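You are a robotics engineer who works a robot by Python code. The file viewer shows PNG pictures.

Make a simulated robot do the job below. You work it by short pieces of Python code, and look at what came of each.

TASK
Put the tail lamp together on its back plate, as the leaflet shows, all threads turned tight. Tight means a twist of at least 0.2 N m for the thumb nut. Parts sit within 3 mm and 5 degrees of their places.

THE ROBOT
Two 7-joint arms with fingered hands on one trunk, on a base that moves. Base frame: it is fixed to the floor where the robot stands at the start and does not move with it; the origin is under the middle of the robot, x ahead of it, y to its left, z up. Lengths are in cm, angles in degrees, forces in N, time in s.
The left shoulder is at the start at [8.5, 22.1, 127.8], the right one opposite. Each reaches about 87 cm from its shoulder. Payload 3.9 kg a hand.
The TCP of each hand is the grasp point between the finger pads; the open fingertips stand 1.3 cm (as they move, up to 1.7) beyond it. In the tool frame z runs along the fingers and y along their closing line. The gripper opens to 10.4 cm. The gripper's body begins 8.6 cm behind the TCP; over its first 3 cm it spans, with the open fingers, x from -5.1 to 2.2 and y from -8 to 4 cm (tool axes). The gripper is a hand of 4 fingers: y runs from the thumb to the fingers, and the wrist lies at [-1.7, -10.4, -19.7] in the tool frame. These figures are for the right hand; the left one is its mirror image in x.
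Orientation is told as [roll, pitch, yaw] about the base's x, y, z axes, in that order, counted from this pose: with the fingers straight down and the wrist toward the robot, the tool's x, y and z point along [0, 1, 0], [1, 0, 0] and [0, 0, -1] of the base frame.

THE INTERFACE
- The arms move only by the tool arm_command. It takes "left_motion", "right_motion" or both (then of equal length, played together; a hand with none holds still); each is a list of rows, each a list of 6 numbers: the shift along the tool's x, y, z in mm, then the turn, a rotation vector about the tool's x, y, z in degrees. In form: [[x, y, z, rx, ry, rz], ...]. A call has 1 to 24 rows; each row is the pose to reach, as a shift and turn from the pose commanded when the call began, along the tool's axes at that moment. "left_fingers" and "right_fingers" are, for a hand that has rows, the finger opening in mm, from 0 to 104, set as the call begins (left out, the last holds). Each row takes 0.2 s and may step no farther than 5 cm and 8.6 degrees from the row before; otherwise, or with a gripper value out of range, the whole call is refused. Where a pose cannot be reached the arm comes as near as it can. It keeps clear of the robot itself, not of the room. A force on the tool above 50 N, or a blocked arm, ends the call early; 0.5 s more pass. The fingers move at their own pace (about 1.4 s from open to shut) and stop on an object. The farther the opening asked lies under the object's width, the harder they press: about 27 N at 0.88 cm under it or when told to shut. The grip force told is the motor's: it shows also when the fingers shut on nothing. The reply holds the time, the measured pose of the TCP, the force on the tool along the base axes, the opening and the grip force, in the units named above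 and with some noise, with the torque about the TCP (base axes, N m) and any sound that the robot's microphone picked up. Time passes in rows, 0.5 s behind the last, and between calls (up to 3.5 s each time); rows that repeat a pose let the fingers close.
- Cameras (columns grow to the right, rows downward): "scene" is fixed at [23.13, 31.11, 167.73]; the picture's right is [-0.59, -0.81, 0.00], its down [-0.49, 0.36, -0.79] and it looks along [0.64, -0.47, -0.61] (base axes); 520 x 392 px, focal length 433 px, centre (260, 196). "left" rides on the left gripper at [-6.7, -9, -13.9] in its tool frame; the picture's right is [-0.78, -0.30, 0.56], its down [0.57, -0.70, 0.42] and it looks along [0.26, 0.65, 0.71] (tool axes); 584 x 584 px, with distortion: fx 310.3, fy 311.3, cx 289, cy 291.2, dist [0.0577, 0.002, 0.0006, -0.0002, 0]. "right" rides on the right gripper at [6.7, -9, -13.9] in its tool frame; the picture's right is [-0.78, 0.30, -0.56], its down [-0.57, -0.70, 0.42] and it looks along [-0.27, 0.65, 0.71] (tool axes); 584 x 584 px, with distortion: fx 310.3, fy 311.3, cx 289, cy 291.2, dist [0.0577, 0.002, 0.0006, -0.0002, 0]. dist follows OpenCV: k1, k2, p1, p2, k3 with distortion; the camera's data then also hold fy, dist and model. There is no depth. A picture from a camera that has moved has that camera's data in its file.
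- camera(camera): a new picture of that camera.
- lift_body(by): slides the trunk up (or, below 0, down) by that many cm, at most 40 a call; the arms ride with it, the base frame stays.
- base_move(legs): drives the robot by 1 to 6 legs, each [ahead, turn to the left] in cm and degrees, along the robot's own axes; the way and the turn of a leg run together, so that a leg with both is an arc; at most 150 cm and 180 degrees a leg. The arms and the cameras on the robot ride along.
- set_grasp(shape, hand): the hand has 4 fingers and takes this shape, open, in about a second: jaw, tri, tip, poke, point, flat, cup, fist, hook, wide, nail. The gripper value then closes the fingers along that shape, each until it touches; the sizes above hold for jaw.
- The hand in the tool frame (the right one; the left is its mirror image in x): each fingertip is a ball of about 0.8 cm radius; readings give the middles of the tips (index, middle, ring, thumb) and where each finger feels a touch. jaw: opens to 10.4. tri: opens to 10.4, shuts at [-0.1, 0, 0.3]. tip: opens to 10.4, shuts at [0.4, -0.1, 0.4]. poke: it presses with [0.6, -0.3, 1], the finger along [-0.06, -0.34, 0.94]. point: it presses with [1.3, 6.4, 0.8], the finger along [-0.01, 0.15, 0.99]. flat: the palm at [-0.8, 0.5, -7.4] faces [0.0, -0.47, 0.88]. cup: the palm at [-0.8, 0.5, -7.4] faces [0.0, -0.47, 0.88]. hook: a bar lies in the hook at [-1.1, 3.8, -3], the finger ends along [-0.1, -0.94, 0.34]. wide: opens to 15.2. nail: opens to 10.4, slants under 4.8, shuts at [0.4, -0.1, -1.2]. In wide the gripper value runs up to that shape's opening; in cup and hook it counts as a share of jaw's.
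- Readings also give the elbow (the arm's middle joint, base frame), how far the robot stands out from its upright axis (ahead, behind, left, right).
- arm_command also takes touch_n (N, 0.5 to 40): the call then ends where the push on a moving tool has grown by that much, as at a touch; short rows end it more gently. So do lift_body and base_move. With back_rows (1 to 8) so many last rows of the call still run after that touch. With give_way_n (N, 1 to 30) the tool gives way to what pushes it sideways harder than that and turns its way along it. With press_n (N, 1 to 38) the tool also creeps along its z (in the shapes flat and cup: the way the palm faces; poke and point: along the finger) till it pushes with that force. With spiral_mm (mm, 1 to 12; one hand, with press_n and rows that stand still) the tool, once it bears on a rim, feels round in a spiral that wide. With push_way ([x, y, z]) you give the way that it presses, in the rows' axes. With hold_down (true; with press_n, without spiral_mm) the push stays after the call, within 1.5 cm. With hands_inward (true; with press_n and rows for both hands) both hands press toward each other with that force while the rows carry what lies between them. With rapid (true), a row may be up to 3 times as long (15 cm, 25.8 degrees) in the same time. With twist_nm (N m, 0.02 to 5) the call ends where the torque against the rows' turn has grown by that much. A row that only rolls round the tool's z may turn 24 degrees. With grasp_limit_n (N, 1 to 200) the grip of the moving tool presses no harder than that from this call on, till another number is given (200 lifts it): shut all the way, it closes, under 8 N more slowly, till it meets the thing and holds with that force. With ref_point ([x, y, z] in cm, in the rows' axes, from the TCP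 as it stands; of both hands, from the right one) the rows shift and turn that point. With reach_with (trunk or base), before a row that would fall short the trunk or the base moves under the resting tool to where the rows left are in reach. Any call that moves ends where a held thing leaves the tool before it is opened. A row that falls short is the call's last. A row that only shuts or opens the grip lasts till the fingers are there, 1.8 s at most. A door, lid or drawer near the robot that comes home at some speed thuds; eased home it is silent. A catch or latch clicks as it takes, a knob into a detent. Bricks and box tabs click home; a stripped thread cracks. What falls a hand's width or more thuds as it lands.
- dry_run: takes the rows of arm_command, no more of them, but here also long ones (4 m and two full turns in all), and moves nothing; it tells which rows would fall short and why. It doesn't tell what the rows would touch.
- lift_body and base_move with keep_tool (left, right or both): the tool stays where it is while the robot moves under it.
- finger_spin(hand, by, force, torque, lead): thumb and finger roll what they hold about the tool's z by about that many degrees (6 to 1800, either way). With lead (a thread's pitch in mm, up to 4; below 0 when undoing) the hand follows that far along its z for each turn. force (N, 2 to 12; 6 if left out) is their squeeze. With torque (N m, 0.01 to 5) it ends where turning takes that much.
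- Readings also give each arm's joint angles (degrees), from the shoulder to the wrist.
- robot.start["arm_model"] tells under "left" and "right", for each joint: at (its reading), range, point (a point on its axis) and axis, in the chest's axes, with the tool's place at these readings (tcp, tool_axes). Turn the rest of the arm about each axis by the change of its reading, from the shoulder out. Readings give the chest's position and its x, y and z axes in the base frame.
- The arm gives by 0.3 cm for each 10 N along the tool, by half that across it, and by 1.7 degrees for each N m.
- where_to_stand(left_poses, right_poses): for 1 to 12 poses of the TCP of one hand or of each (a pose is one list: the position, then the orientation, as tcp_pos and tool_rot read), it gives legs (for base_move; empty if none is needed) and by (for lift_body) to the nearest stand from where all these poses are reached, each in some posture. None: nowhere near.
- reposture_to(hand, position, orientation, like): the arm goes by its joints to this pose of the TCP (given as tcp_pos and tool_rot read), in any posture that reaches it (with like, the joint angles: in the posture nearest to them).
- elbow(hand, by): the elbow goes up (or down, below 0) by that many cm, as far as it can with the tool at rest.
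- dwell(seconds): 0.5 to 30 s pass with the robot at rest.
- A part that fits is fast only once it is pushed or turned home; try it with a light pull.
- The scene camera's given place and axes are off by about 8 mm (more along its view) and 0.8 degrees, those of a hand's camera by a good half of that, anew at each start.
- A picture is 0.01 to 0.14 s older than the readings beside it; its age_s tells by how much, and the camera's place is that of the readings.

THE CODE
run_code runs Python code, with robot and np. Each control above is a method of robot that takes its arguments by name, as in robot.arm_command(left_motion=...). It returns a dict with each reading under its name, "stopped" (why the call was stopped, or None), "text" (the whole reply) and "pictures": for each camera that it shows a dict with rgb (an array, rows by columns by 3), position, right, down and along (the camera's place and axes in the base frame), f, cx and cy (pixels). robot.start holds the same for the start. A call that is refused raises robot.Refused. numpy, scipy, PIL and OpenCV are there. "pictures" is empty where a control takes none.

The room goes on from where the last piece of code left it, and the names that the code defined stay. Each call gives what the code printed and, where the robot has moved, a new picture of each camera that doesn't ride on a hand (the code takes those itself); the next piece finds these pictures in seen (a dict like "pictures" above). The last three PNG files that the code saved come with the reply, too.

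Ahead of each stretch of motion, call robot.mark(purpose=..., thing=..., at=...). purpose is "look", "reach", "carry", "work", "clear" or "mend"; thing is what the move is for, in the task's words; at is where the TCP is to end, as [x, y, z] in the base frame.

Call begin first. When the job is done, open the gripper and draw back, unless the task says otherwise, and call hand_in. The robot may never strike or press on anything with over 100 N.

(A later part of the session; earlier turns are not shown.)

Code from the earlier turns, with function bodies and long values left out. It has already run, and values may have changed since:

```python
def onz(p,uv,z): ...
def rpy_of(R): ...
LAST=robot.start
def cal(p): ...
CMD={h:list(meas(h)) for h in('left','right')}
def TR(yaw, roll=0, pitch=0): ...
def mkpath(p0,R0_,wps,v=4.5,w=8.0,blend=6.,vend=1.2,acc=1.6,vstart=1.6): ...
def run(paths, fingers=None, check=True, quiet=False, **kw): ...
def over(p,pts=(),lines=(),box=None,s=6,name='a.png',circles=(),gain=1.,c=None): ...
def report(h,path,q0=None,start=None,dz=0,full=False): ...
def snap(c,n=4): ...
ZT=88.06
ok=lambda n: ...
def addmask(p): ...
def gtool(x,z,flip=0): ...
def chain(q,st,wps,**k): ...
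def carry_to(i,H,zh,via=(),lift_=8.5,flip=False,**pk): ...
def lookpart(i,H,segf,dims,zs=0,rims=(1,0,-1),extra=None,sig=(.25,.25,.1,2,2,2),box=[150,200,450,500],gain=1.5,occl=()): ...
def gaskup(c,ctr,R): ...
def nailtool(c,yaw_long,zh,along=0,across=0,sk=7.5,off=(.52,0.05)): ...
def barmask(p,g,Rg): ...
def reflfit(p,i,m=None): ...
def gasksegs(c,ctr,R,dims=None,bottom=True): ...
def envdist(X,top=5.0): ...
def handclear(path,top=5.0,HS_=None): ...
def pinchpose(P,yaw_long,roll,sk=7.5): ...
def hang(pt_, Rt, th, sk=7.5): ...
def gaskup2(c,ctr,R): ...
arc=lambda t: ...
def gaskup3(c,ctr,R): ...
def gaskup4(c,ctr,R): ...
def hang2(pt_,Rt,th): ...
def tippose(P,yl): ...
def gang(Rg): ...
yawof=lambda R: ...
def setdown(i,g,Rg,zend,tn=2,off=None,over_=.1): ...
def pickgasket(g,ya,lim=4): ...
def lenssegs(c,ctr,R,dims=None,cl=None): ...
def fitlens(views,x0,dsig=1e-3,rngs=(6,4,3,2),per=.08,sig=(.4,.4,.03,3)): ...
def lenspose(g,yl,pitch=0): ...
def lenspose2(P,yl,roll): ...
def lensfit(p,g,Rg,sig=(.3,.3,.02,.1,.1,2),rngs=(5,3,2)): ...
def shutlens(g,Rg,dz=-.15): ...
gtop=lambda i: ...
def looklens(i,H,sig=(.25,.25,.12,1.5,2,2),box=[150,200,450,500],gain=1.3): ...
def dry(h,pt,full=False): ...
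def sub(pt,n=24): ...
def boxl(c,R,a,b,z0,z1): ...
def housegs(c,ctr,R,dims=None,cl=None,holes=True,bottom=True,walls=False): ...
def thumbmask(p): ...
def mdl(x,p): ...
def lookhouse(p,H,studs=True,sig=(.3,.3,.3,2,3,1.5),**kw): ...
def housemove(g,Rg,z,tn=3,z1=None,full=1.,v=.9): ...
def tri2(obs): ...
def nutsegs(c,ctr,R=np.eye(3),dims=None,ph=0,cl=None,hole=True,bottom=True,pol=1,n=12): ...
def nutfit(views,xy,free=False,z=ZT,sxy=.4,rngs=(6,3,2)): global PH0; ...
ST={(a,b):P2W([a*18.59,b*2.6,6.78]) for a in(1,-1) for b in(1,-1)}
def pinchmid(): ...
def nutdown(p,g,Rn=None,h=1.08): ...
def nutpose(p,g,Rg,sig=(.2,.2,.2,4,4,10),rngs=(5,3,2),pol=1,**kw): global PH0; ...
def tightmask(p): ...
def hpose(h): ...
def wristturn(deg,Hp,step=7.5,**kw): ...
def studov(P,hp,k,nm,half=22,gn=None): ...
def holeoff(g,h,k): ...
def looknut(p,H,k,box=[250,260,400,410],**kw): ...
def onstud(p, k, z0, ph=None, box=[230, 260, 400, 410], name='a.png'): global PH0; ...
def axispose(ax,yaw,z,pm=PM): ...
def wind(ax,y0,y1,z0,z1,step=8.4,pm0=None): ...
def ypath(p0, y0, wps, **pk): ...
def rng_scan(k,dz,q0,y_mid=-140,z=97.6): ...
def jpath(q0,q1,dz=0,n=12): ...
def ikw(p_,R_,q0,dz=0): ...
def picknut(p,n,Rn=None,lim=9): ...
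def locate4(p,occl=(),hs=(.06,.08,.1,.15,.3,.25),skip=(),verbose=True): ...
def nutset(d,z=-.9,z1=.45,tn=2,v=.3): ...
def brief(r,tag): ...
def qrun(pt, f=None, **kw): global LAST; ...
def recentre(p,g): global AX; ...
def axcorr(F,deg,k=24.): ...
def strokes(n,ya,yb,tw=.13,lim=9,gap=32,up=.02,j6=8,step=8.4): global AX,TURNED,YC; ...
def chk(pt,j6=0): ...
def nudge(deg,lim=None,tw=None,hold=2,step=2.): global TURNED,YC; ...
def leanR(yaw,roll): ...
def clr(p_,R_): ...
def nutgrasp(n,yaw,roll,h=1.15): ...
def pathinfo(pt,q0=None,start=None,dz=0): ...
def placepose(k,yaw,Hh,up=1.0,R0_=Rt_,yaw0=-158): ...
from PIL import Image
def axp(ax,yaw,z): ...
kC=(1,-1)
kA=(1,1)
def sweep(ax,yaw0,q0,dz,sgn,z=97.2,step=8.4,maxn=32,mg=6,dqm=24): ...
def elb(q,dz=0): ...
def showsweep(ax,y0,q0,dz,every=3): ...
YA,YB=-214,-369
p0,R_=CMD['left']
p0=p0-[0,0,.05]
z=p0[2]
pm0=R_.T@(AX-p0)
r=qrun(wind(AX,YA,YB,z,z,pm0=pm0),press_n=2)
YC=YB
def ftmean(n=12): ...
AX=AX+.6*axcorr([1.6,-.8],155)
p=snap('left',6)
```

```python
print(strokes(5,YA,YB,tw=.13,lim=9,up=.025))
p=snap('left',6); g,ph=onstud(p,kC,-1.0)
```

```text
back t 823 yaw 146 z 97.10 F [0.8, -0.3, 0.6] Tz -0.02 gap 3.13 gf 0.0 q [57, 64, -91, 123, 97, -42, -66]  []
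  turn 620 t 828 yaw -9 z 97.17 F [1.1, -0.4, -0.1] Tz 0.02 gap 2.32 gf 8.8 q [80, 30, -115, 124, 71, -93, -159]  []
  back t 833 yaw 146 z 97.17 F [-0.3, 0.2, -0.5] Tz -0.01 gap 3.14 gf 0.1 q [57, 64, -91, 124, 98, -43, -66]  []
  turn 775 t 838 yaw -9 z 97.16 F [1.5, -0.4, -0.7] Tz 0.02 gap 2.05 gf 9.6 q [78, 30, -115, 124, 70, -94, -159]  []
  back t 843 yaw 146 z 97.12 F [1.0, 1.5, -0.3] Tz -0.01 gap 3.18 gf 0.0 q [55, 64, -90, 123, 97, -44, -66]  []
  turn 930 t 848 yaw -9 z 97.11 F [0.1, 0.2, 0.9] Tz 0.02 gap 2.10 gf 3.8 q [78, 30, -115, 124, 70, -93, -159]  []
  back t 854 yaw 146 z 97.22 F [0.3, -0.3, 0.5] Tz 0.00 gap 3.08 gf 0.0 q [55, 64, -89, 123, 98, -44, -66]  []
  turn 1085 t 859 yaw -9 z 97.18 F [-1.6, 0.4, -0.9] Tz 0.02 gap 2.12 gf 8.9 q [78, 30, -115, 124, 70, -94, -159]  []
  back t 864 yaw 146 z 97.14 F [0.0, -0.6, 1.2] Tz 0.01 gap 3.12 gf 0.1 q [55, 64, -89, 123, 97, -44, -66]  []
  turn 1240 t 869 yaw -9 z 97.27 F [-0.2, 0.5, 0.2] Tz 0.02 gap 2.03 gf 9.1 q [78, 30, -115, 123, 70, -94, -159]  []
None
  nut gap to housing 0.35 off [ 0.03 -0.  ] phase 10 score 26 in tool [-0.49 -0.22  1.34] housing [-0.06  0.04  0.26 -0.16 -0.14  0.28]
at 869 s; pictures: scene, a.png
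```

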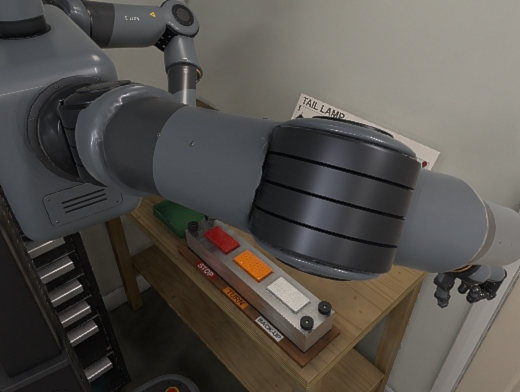

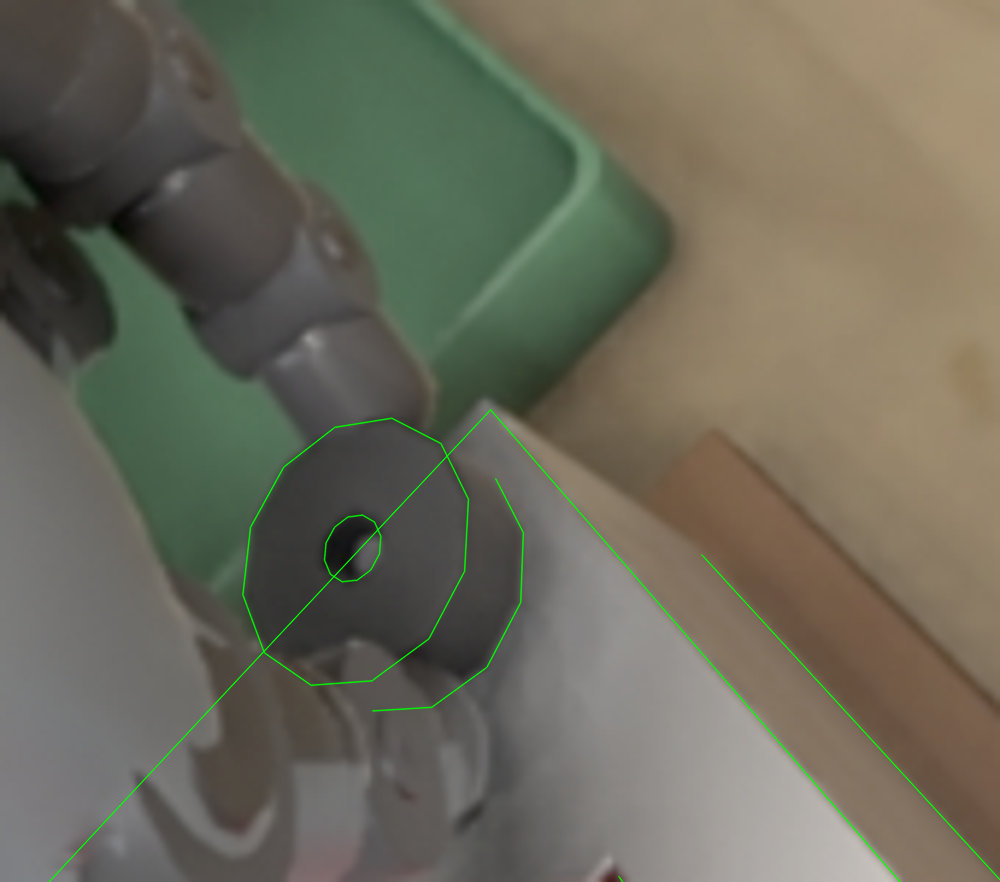

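```python
res=strokes(1,YA,YB,tw=.26,lim=16,up=.02)
if res is None and LAST['left_ft_torque'][2]<.25: res=strokes(1,YA,YB,tw=.29,lim=22,up=.03)
print(res,LAST['left_ft_torque'],LAST.get('left_touch'),LAST['left_fingertips'])
p=snap('left',6); pC0=p; over(p,box=[230,260,400,410],s=5,gain=1.5,name='a.png');
```

```text
back t 874 yaw 146 z 97.05 F [-0.1, 0.5, 0.1] Tz 0.00 gap 3.03 gf 0.1 q [55, 64, -89, 123, 97, -44, -66]  []
  turn 1395 t 879 yaw -9 z 97.06 F [0.8, 0.8, 0.0] Tz 0.03 gap 1.61 gf 16.1 q [78, 30, -115, 124, 70, -94, -159]  []
  back t 885 yaw 146 z 97.14 F [0.0, 1.1, -0.3] Tz -0.01 gap 3.43 gf 0.1 q [54, 64, -89, 123, 97, -44, -66]  []
  turn 1550 t 891 yaw -9 z 97.12 F [-2.6, 0.0, -0.2] Tz 0.26 gap 2.11 gf 21.9 q [78, 31, -114, 124, 70, -94, -159]  []
None [-0.02, -0.03, 0.26] [[-0.75, 1.15, 0.25], None, None, [-0.17, -1.32, 0.22]] [[-0.76, 1.56, 0.33], [1.08, -0.17, -5.68], [3.01, -0.51, -6.47], [-0.14, -1.76, 0.21]]
at 891 s; pictures: scene, a.png
```

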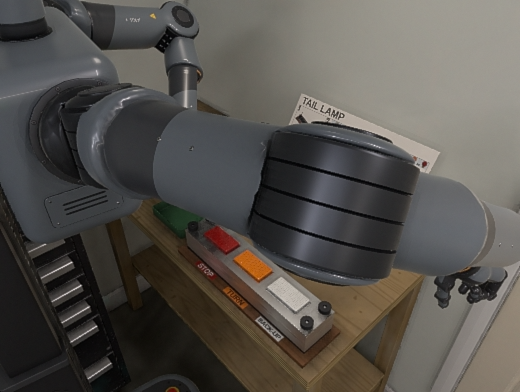

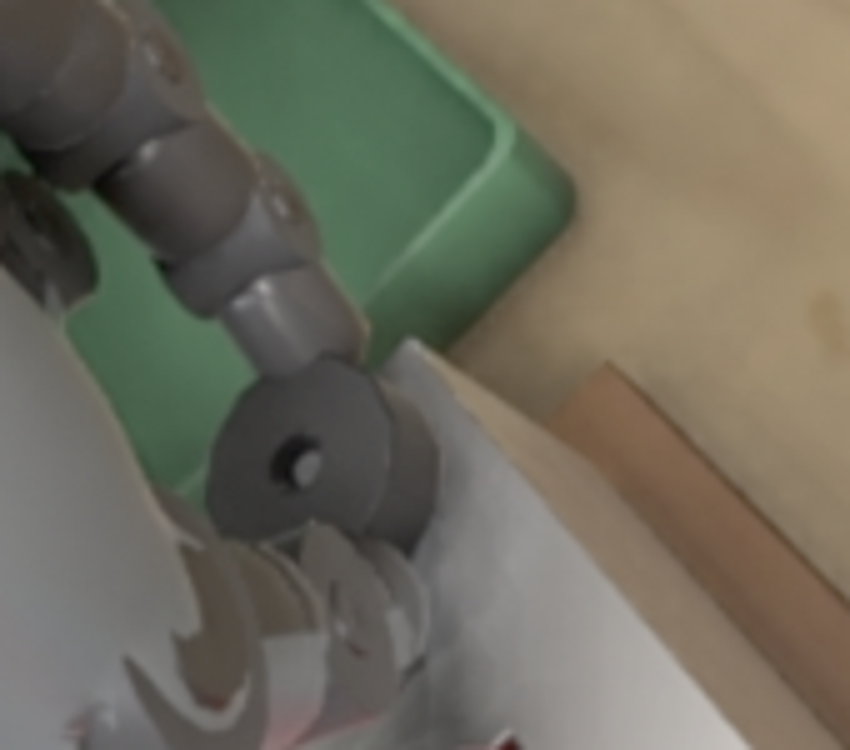

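```python
r=nudge(7,lim=24,hold=2); pC1=snap('left',6)
Image.fromarray(np.hstack([over(P,box=[255,310,335,390],s=7,gain=2.5,name=None)[0] for P in(pC0,pC1)])).save('a.png'); print(r.get('left_mean force'))
```

```text
nudge 1556 t 892 yaw -16 z 97.12 F [-2.6, -0.7, 0.7] Tz 0.31 gap 2.04 gf 23.6 q [79, 30, -117, 126, 66, -94, -162]  []
   [-0.01, -0.07, 0.31] [[-0.83, 1.15, 0.37], None, None, [-0.05, -1.27, 0.22]] [-0.86, 1.63, 0.43] [-0.09, -1.79, 0.26]
[-2.34, -1.0, 0.38]
at 893 s; pictures: scene, a.png
```

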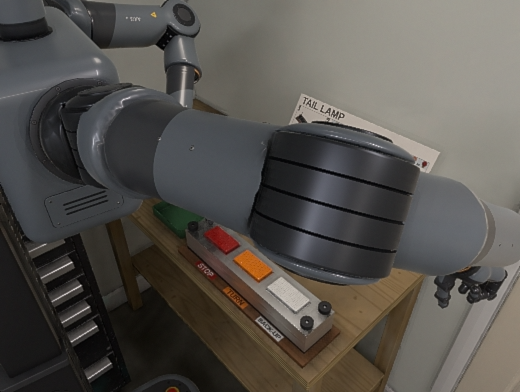

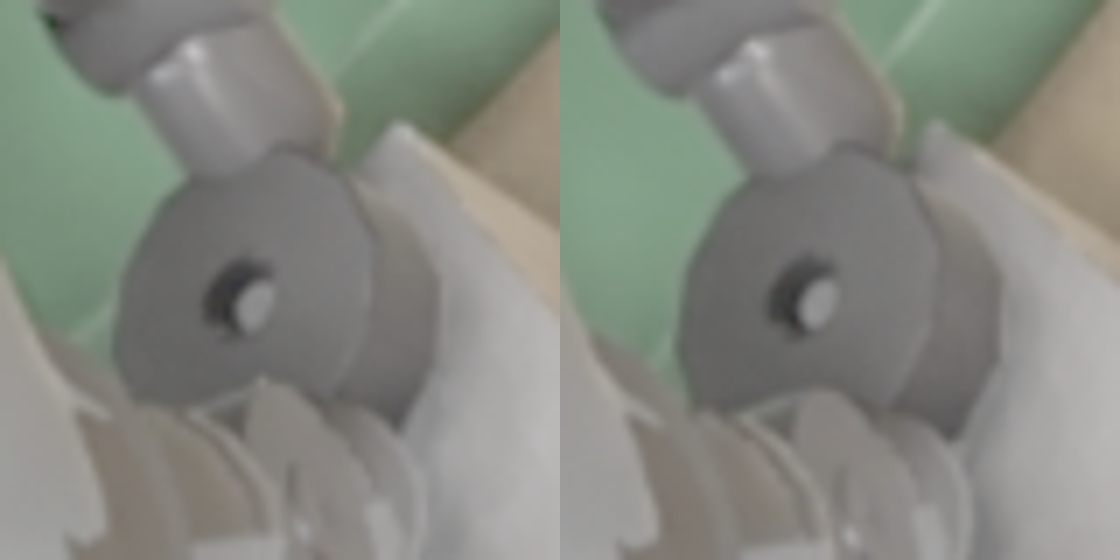

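```python
p0,R_=CMD['left']; AXC=p0+R_@np.array([-.45,-.1,0])+np.array([-2.3,-1.0,0])/24; print(AXC,AX,YC)
AX=AXC+(ST[kA]-ST[kC]); zA=p0[2]+.03
yb=-222; tb,Rb=axispose(AX,yb,zA)
W=[(p0+[0,0,2.3],R_),axp((AXC+AX)/2,(YC+yb)/2,zA+2.6),axp(AX,yb,zA+2.3),(tb+[0,0,1.6],Rb)]
pt=[(p0,R_)]*1+mkpath(p0,R_,W,v=2.0,w=8.5,blend=.8,vend=.9,vstart=1.1,acc=.9)
print(len(pt)); print([(round(x[0][2],1),int(rpy_of(x[1])[2])) for x in pt])
q=report('left',pt); dry('left',pt[:24]); f=wind(AX,yb,-369,zA,zA); q=report('left',[(tb,Rb)]+f,q0=q,start=pt[-1])
```

```text
[96.17 -7.94 97.11] [96.24 -7.86 97.15] -375.6
22
[(np.float64(97.1), -15), (np.float64(98.2), -15), (np.float64(99.4), -11), (np.float64(99.5), -2), (np.float64(99.5), 5), (np.float64(99.5), 13), (np.float64(99.6), 22), (np.float64(99.6), 30), (np.float64(99.6), 38), (np.float64(99.7), 46), (np.float64(99.7), 55), (np.float64(99.7), 63), (np.float64(99.7), 71), (np.float64(99.7), 80), (np.float64(99.6), 88), (np.float64(99.6), 96), (np.float64(99.6), 105), (np.float64(99.5), 113), (np.float64(99.5), 121), (np.float64(99.5), 130), (np.float64(99.4), 136), (np.float64(98.7), 138)]
left rows 22 link-axis dist {'chest': 41.2, 'studs': 21.6, 'bench': 23.3, 'leaf': 31.0} min elbow z 135.1 ikerr 0.0 margins [89 53 29 11 61 18  9] end q [ 54  65 -90 132  91 -46 -64] elb [131.  -3. 136.]
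every row is in reach
left rows 19 link-axis dist {'chest': 40.3, 'studs': 20.6, 'bench': 23.3, 'leaf': 30.9} min elbow z 133.7 ikerr 0.0 margins [91 49 30 14 64 20 22] end q [  78   26 -116  128   70  -94 -149] elb [112. -13. 136.]
at 893 s; pictures: scene
```

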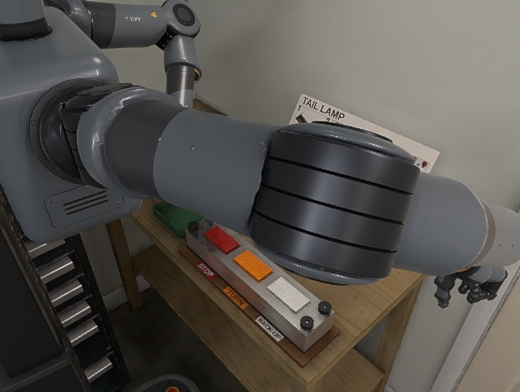

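```python
robot.mark(purpose='reach',thing='thumb nut (first)',at=[float(x) for x in tb])
r=qrun([(p0,R_)]+pt,35); brief(r,'over A'); YC=yb
p=snap('left',6); g,ph=onstud(p,kA,-1.15,box=[230,260,420,440])
```

```text
over A t 898 yaw 138 z 98.68 F [-0.6, -0.5, -0.6] Tz 0.01 gap 3.59 gf 0.1 q [54, 65, -90, 132, 91, -47, -64]  []
  nut gap to housing -0.07 off [0.01 0.07] phase 7 score 30 in tool [-0.41  0.04  3.24] housing [-0.04  0.02  0.27 -0.17 -0.12  0.06]
at 898 s; pictures: scene, a.png
```

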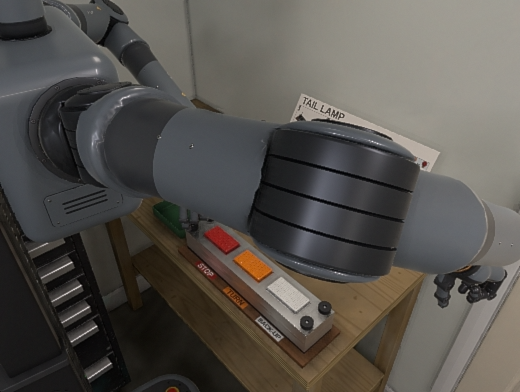

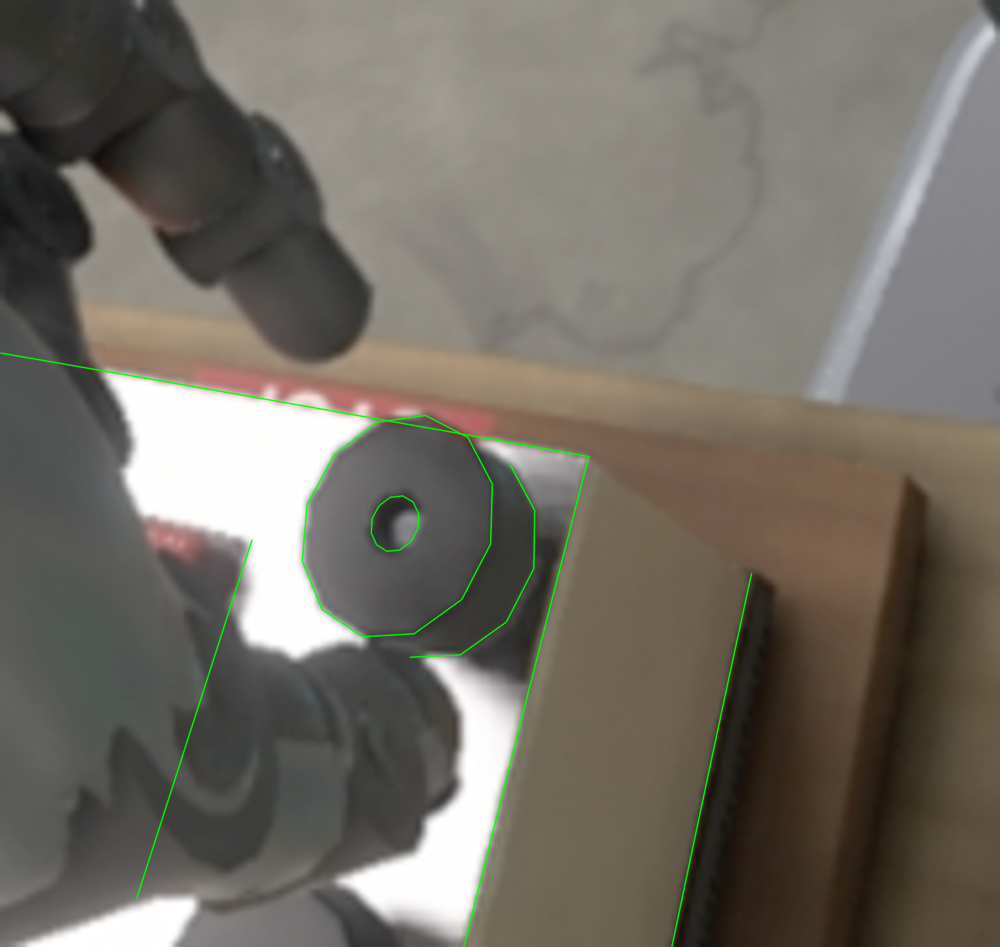

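```python
p1,R1=CMD['left']; sh=R1@np.array([-.02,.05,0]); AX=AX+sh
r=qrun([(p1+sh-[0,0,d_],R1) for d_ in(.6,1.2,1.6)],touch_n=3); brief(r,'down')
if not r['stopped']:
    robot.mark(purpose='work',thing='thumb nut (first)',at=[float(x) for x in tb])
    TURNED=0; res=strokes(1,-222,-377,tw=.28,lim=20); print(res,LAST['left_ft_torque'],LAST.get('left_touch'))
    p=snap('left',6); pA0=p; over(p,box=[230,260,420,440],s=5,gain=1.3,name='a.png');
```

```text
down t 899 yaw 138 z 97.11 F [0.8, -0.5, 0.3] Tz -0.02 gap 3.59 gf 0.0 q [53, 64, -91, 129, 90, -46, -65]  []
  turn 38 t 903 yaw 100 z 97.15 F [0.5, 0.5, 0.2] Tz 0.27 gap 1.96 gf 19.9 q [60, 51, -92, 121, 99, -67, -93] stopped in row 7 (left hand): the torque grew by the amount asked; the commanded pose is now the measured one []
stop [0.03, 0.04, 0.27] [[-0.86, 1.21, 0.39], None, None, [-0.09, -1.24, 0.32]]
at 903 s; pictures: scene, a.png
```

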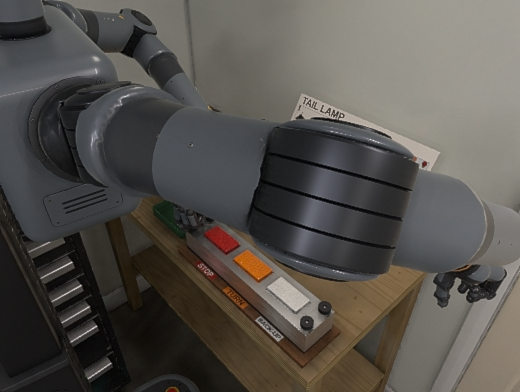

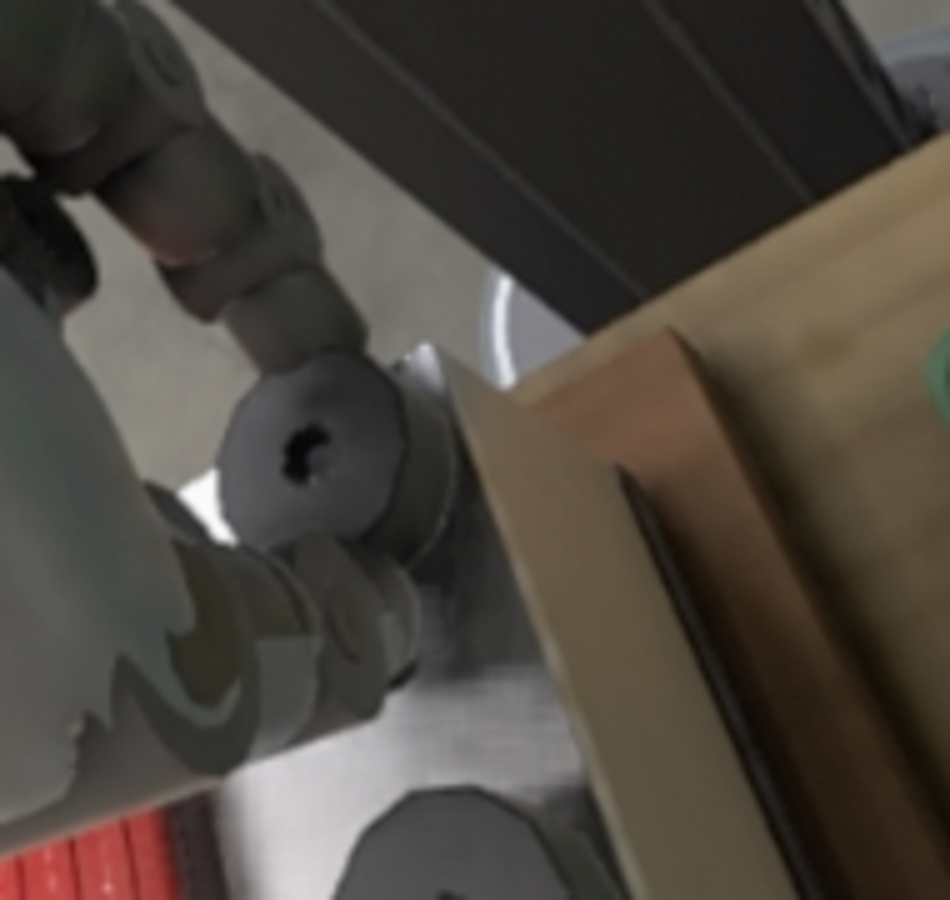

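```python
r=nudge(8,lim=24,hold=2); pA1=snap('left',6)
Image.fromarray(np.hstack([over(P,box=[255,310,335,390],s=7,gain=2.5,name=None)[0] for P in(pA0,pA1)])).save('a.png'); print(r.get('left_mean force'))
```

```text
nudge 46 t 904 yaw 92 z 97.14 F [0.9, -0.1, -0.1] Tz 0.28 gap 1.95 gf 23.8 q [61, 48, -93, 120, 99, -71, -99]  []
   [0.04, 0.04, 0.28] [[-0.86, 1.19, 0.41], None, None, [-0.04, -1.17, 0.18]] [-0.8, 1.6, 0.38] [-0.02, -1.78, 0.22]
[0.61, 0.94, 0.67]
at 904 s; pictures: scene, a.png
```

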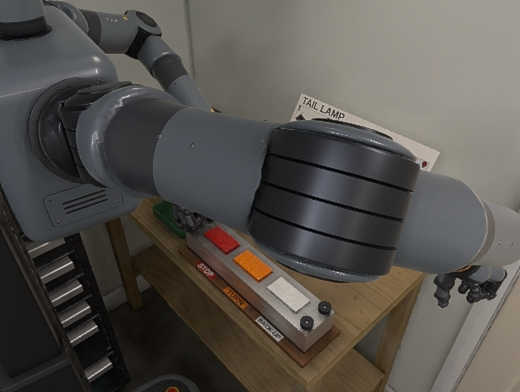

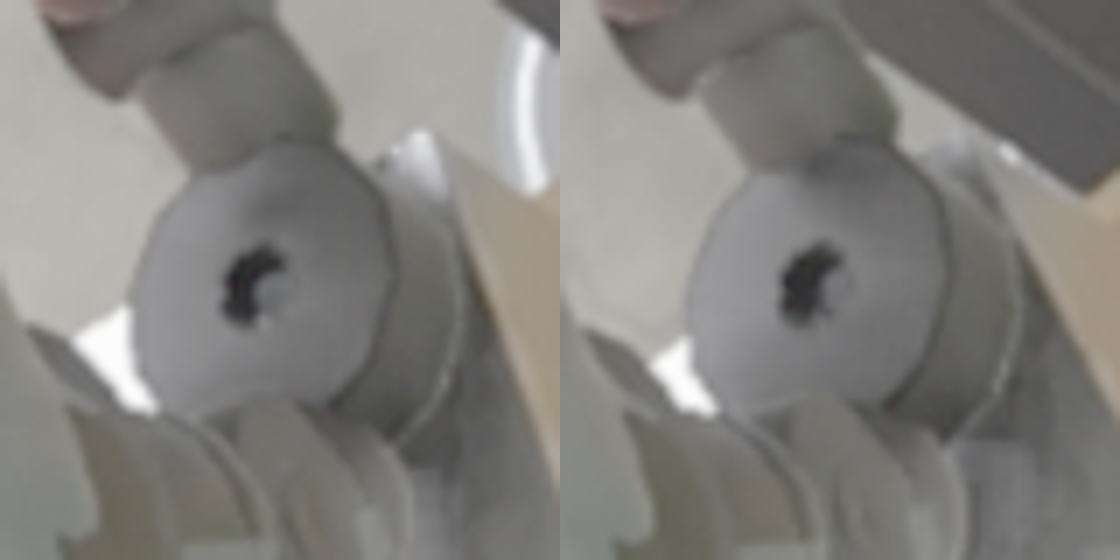

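```python
r=nudge(12,hold=2,tw=.1); pA2=snap('left',6)
Image.fromarray(np.hstack([over(P,box=[255,310,335,390],s=7,gain=2.5,name=None)[0] for P in(pA1,pA2)])).save('a.png'); print(r.get('left_mean force'))
```

```text
nudge 58 t 906 yaw 80 z 97.03 F [-0.3, 0.3, 1.0] Tz 0.36 gap 1.93 gf 23.8 q [63, 45, -94, 119, 98, -76, -105]  []
   [0.04, 0.04, 0.36] [[-0.79, 1.17, 0.36], None, None, [-0.01, -1.21, 0.24]] [-0.8, 1.6, 0.38] [-0.02, -1.78, 0.22]
[0.53, 0.82, 0.61]
at 906 s; pictures: scene, a.png
```

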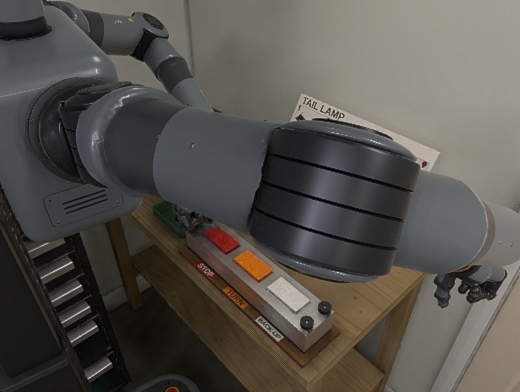

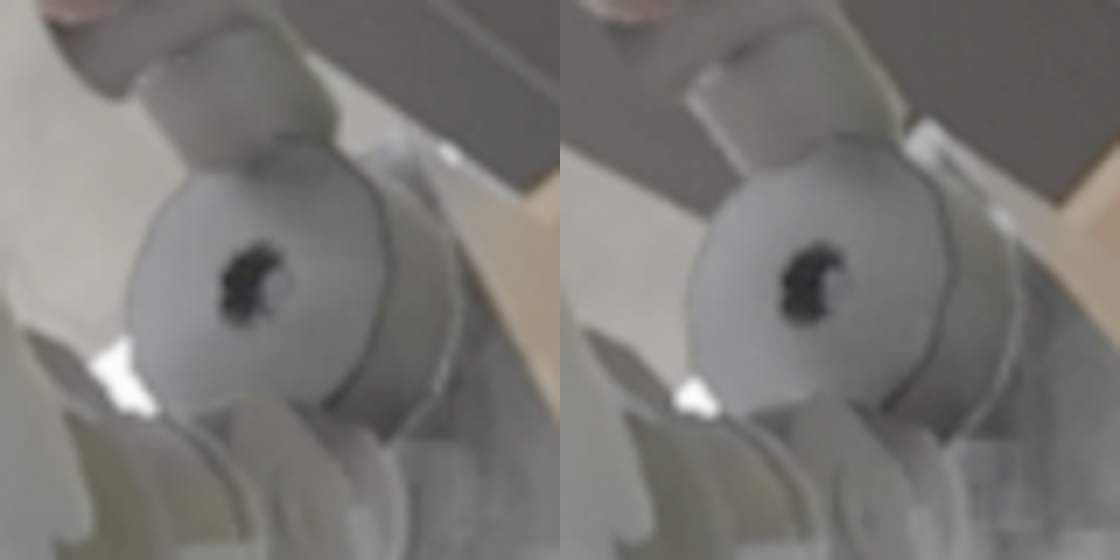

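```python
p0,R_=CMD['left']; AXA=p0+R_@np.array([-.42,-.03,0])+np.array([.5,.8,0])/24
AX=AXA+(ST[kC]-ST[kA]); zA=p0[2]; print(AX,AXC,YC)
yb=-300; tb,Rb=axispose(AX,yb,zA)
W=[(p0+[0,0,2.3],R_),axp((AXA+AX)/2,(YC+yb)/2,zA+2.6),axp(AX,yb,zA+2.3),(tb+[0,0,1.6],Rb)]
pt=[(p0,R_)]*2+mkpath(p0,R_,W,v=2.0,w=8.4,blend=.8,vend=.6,vstart=1.1,acc=.8)
report('left',pt); print([x[0].round(1) for x in pt])
robot.mark(purpose='reach',thing='thumb nut (fourth)',at=[float(x) for x in tb])
r=qrun(pt,33); brief(r,'over C'); YC=yb
p=snap('left',6); pC2=p; g,ph=onstud(p,kC,-1.25,box=[230,260,420,440])
```

```text
[96.13 -7.81 97.2 ] [96.17 -7.94 97.11] -280.1
left rows 8 link-axis dist {'chest': 44.6, 'studs': 21.0, 'bench': 23.4, 'leaf': 30.4} min elbow z 133.4 ikerr 0.0 margins [101  63  52  22  63  27  50] end q [  68   40  -94  113   98  -87 -121] elb [120. -11. 135.]
[array([95.1, -2.6, 97.2]), array([95.1, -2.6, 97.2]), array([95.1, -2.6, 98.2]), array([95.2, -3.2, 99.6]), array([95.5, -5. , 99.8]), array([95.7, -6.5, 99.6]), array([95.8, -7.5, 99.3]), array([95.8, -7.5, 98.8])]
  over C t 909 yaw 60 z 98.59 F [-0.8, -0.6, 0.1] Tz 0.01 gap 3.31 gf 0.0 q [68, 40, -95, 113, 99, -87, -123]  []
  nut gap to housing 0.16 off [0.04 0.01] phase 5 score 28 in tool [-0.66 -0.16  3.04] housing [-0.08  0.04  0.21 -0.16 -0.02  0.45]
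at 909 s; pictures: scene, a.png
```

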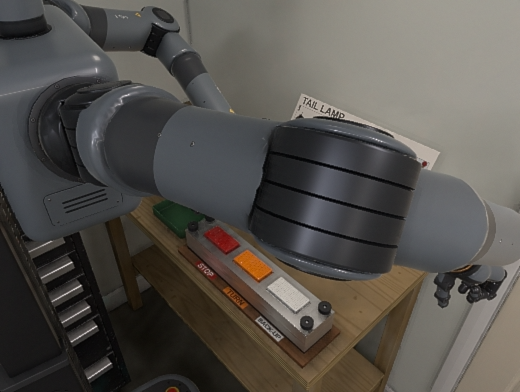

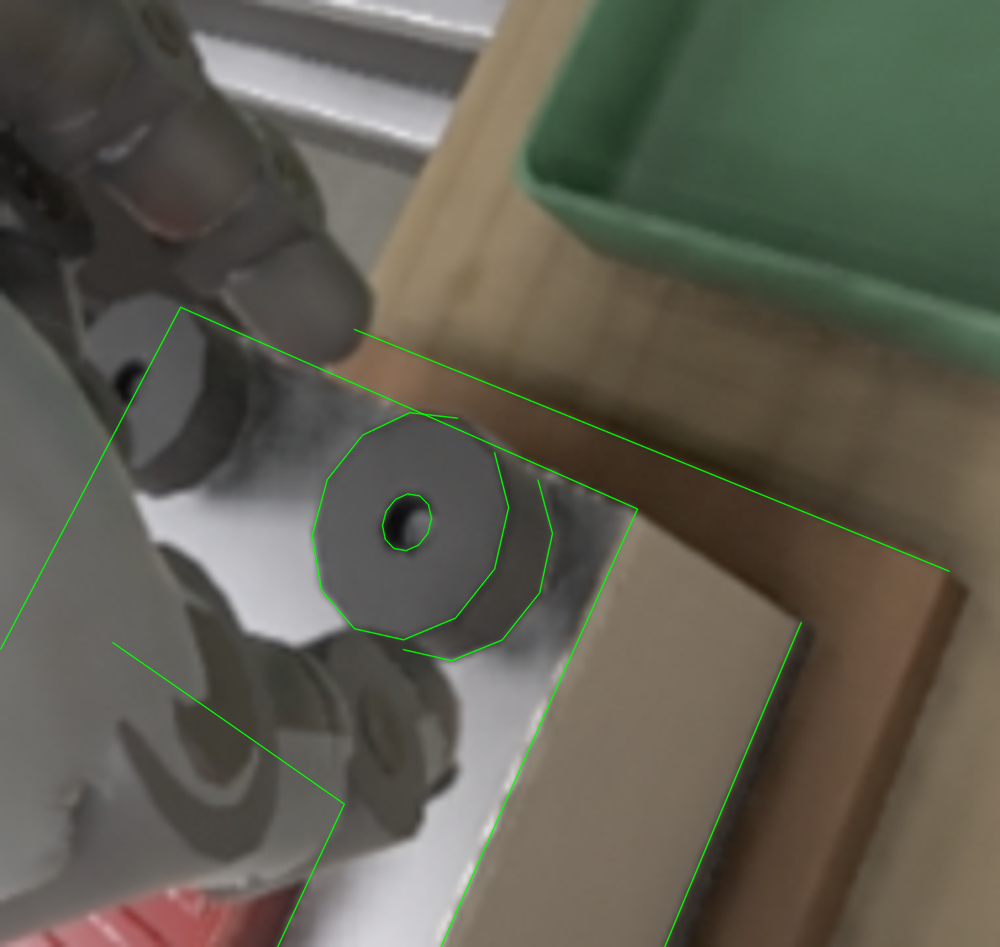

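```python
p1,R1=CMD['left']; sh=R1@np.array([-.18,-.02,0]); AX=AX+sh
r=qrun([(p1+sh-[0,0,d_],R1) for d_ in(.6,1.2,1.58)],touch_n=3); brief(r,'down')
if not r['stopped']:
    robot.mark(purpose='work',thing='thumb nut (fourth)',at=[float(x) for x in tb])
    r=qrun([tuple(CMD['left'])]*2,0,grasp_limit_n=24); brief(r,'grip'); TURNED=0; print(r.get('left_touch'))
    pD1=snap('left',6)
    r=nudge(12,hold=1); pD2=snap('left',6)
    Image.fromarray(np.hstack([over(P,box=[255,310,335,390],s=7,gain=2.5,name=None)[0] for P in(pD1,pD2)])).save('a.png')
```

```text
down t 910 yaw 60 z 97.09 F [-0.4, -0.1, -0.3] Tz -0.01 gap 3.31 gf 0.0 q [67, 39, -96, 111, 97, -86, -124]  []
  grip t 911 yaw 60 z 97.08 F [3.0, -0.4, 1.0] Tz -0.03 gap 2.11 gf 23.8 q [67, 39, -96, 111, 97, -86, -124]  []
[[-0.54, 1.29, 0.34], None, None, [-0.05, -1.44, 0.17]]
  nudge 12 t 913 yaw 48 z 97.01 F [-0.1, -0.2, 0.0] Tz 0.08 gap 2.07 gf 23.7 q [68, 37, -98, 112, 94, -90, -130]  []
   [0.0, 0.01, 0.08] [[-0.7, 1.19, 0.38], None, None, [-0.26, -1.28, 0.17]] [-0.71, 1.59, 0.41] [-0.08, -1.75, 0.24]
at 913 s; pictures: scene, a.png
```

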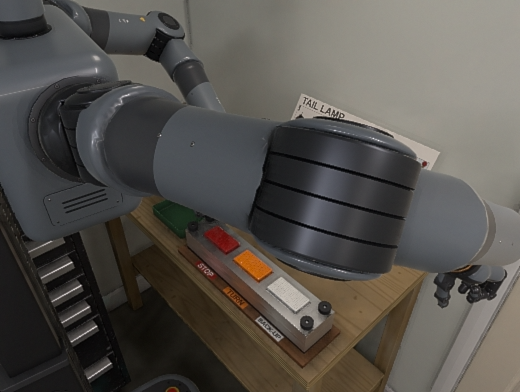

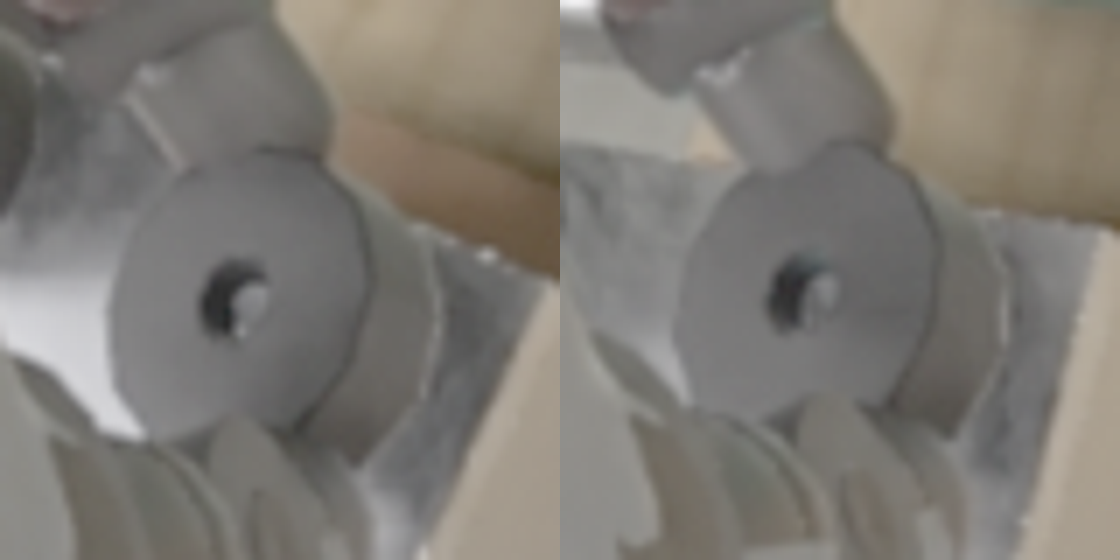

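```python
r=nudge(12,hold=1); pD3=snap('left',6); PS=[pD2,pD3]
if r['left_ft_torque'][2]<.27:
    r=nudge(9,hold=1); PS.append(snap('left',6))
Image.fromarray(np.hstack([over(P,box=[255,310,335,390],s=6,gain=2.5,name=None)[0] for P in PS])).save('a.png')
```

```text
nudge 24 t 914 yaw 36 z 96.96 F [0.3, 1.9, 0.1] Tz 0.20 gap 2.14 gf 24.1 q [70, 35, -101, 113, 90, -91, -137]  []
   [0.04, -0.02, 0.2] [[-0.75, 1.22, 0.42], None, None, [-0.33, -1.3, 0.21]] [-0.71, 1.59, 0.41] [-0.18, -1.75, 0.13]
  nudge 33 t 916 yaw 27 z 97.01 F [0.3, -0.4, 0.2] Tz 0.26 gap 2.15 gf 23.8 q [72, 34, -103, 115, 87, -93, -141]  []
   [0.03, -0.02, 0.26] [[-0.82, 1.21, 0.4], None, None, [-0.23, -1.29, 0.18]] [-0.71, 1.59, 0.41] [-0.18, -1.75, 0.13]
at 916 s; pictures: scene, a.png
```

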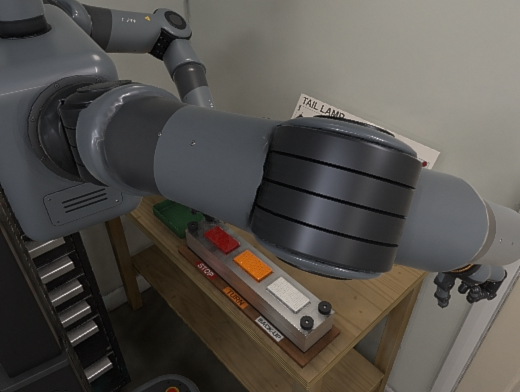

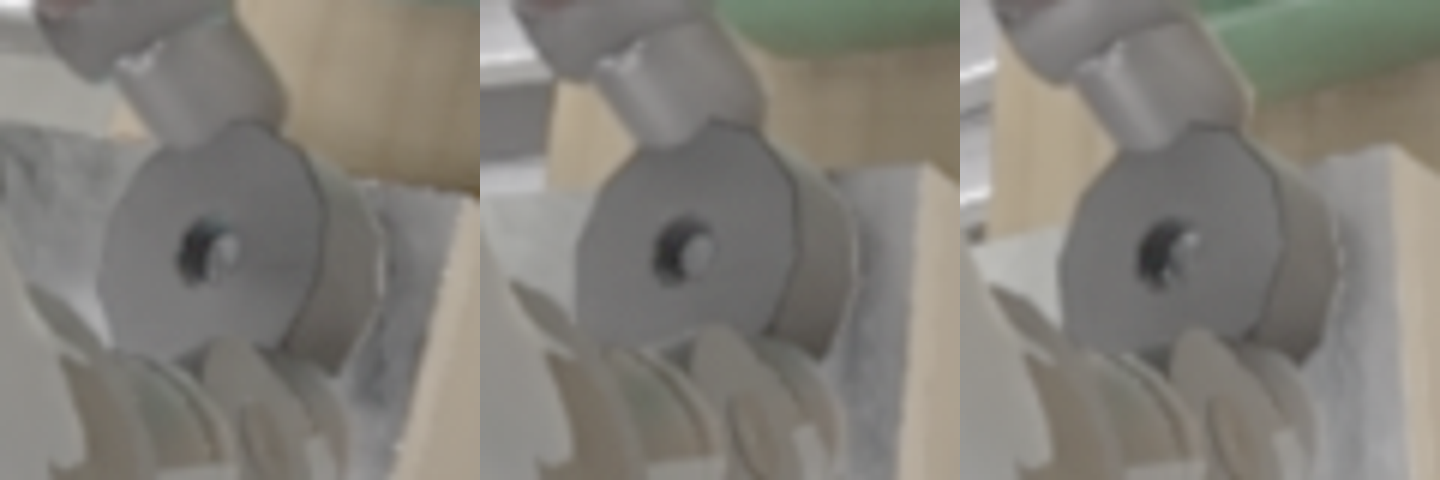

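```python
r=nudge(16,hold=2,tw=.12); PS=[PS[-1],snap('left',6)]
Image.fromarray(np.hstack([over(P,box=[255,310,335,390],s=7,gain=2.5,name=None)[0] for P in PS])).save('a.png')
```

```text
nudge 48 t 918 yaw 11 z 97.07 F [0.0, 0.8, 0.2] Tz 0.32 gap 2.14 gf 23.8 q [74, 32, -108, 118, 80, -94, -150]  []
   [0.01, -0.03, 0.32] [[-0.82, 1.15, 0.44], None, None, [-0.09, -1.29, 0.27]] [-0.71, 1.59, 0.41] [-0.06, -1.8, 0.25]
at 918 s; pictures: scene, a.png
```

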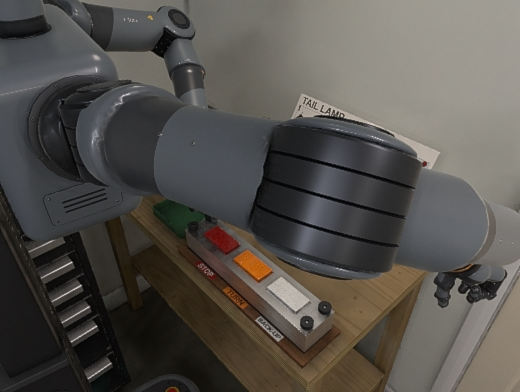

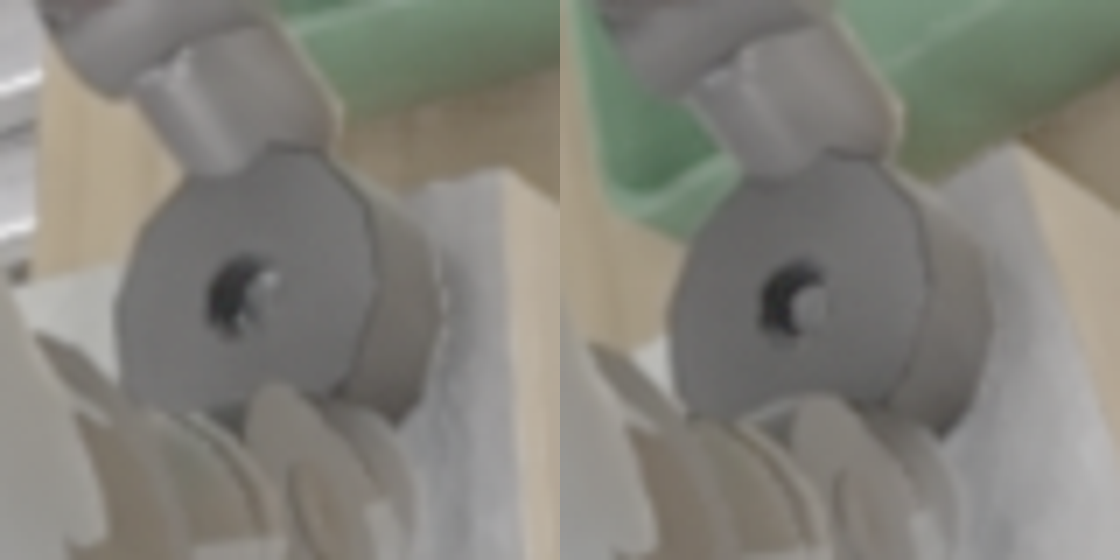

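```python
p0,R_=CMD['left']
W=[(p0+[0,0,4],R_),((106,-17,110),TR(-330))]
pt=[(p0,R_)]*2+mkpath(p0,R_,W,v=4.0,w=7,blend=2.,vend=1.0,vstart=1.2,acc=1.2)
report('left',pt); print([clr(*x) for x in pt[-2:]],[x[0].round(1) for x in pt])
if dry('left',pt) and min(clr(*x)['leaf'] for x in pt)>6:
    robot.mark(purpose='clear',thing='tail lamp',at=[106,-17,110])
    r=run({'left':pt},{'left':40})
    ps=snap('scene',8); pl=snap('left',4); pr=snap('right',4)
    over(ps,box=[150,180,370,392],s=5,gain=1.3,name='a.png')
    Image.fromarray(np.hstack([np.clip(pl['rgb'],0,255).astype(np.uint8),np.clip(pr['rgb'],0,255).astype(np.uint8)])).save('b.png')
```

```text
left rows 10 link-axis dist {'chest': 47.4, 'studs': 22.5, 'bench': 23.4, 'leaf': 30.9} min elbow z 135.7 ikerr 0.0 margins [86 55 39 18 66 14 14] end q [  83   58  -97  122   97 -100 -157] elb [125.  -9. 145.]
[{'wall': np.float64(25.3), 'leaf': np.float64(20.3), 'table': np.float64(21.4)}, {'wall': np.float64(24.6), 'leaf': np.float64(19.9), 'table': np.float64(21.9)}] [array([96.3, -7.5, 97.2]), array([96.3, -7.5, 97.2]), array([96.3, -7.5, 98.4]), array([ 96.5,  -7.7, 100.7]), array([ 98.3,  -9.5, 103.1]), array([100.7, -11.8, 105.2]), array([102.7, -13.8, 107.1]), array([104.3, -15.4, 108.5]), array([105.4, -16.4, 109.5]), array([106., -17., 110.])]
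every row is in reach
t 922.3 stopped: None base [88.51, 25.73, -93.2] chest [88.39, 25.72, 140.86]
  left [106.06, -17.27, 109.8] [0.0, 0.2, 29.3] F [0.0, 0.7, -0.3] T [0.0, -0.02, 0.01] gap 4.13 gf 0.1 q [84.8, 58.9, -97.8, 122.2, 97.3, -99.8, -158.6] elb [125.42, -8.78, 145.26]
  + left joints allow a turn about the tool's z of [20.0, -170.0]
  err [-0.05 -0.25 -0.2 ] [-0.17  0.22 -0.63]
at 922 s; pictures: scene, a.png, b.png
```

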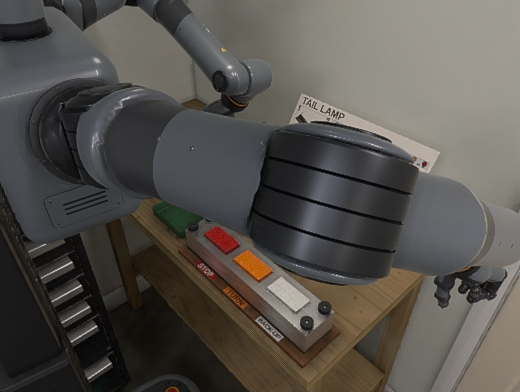

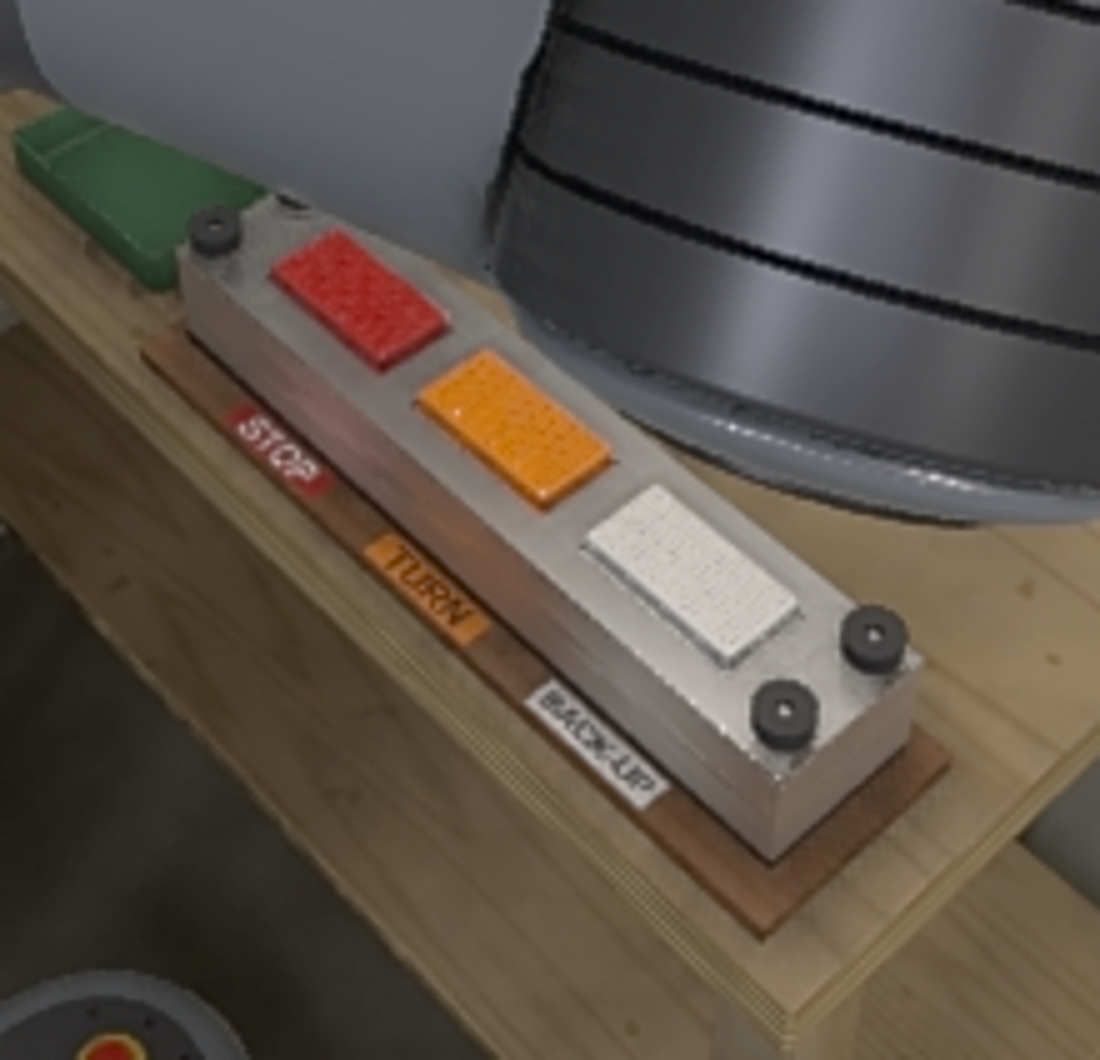

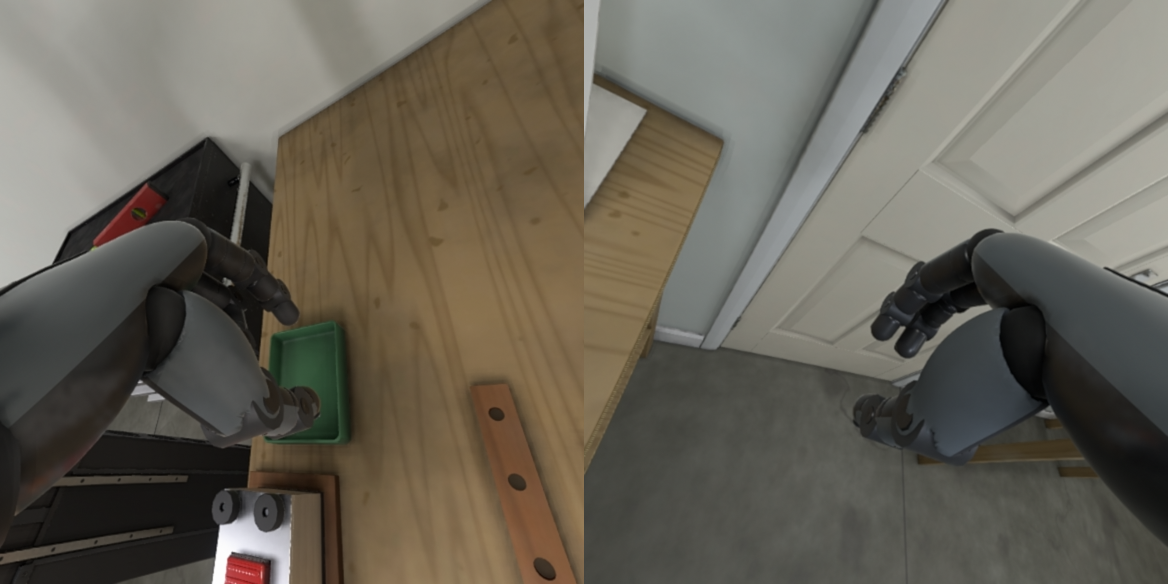

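```python
s0_=robot.start['pictures']['scene']['rgb']
A_=Image.fromarray(np.asarray(s0_).astype(np.uint8)).resize((1040,784),Image.BICUBIC); B_=Image.fromarray(np.clip(ps['rgb'],0,255).astype(np.uint8)).resize((1040,784),Image.BICUBIC)
Image.fromarray(np.vstack([np.array(A_),np.array(B_)])).save('a.png')
c=cal(pl)
for nm,uv,z_ in(('rack hole 1',(496,413),ZT+1),('rack hole 3',(545,569),ZT+1),('tray corner',(343,441),90.7),('tray corner',(340,323),90.7)):
    try: print(nm,onz(c,uv,z_).round(1))
    except Exception as e: print(e)
print([k for k in LAST if 'sound' in k.lower()], LAST['text'][-400:])
```

```text
rack hole 1 [106.6 -25.8  89.1]
rack hole 3 [ 96.7 -26.9  89.1]
tray corner [102.6 -12.1  90.7]
tray corner [115.8 -11.   90.7]
[] 0, 100.0, -119.7, 98.7, -103.5, 22.7, -139.8]
right_elbow: [38.27, 13.31, 149.55]
left joints allow a turn about the tool's z of: [20.0, -170.0]
trunk travel left (down, up): [-86.3, 7.7]
robot x, y, heading: [88.51, 25.73, -93.2]
stands out: [58.5, 23.5, 46.3, 56.6]
chest position: [88.39, 25.72, 140.86]
chest axes: [[-0.0568, -0.9984, -0.0001], [0.9984, -0.0568, 0.0002], [-0.0002, -0.0001, 1.0]]
at 922 s; pictures: a.png
```

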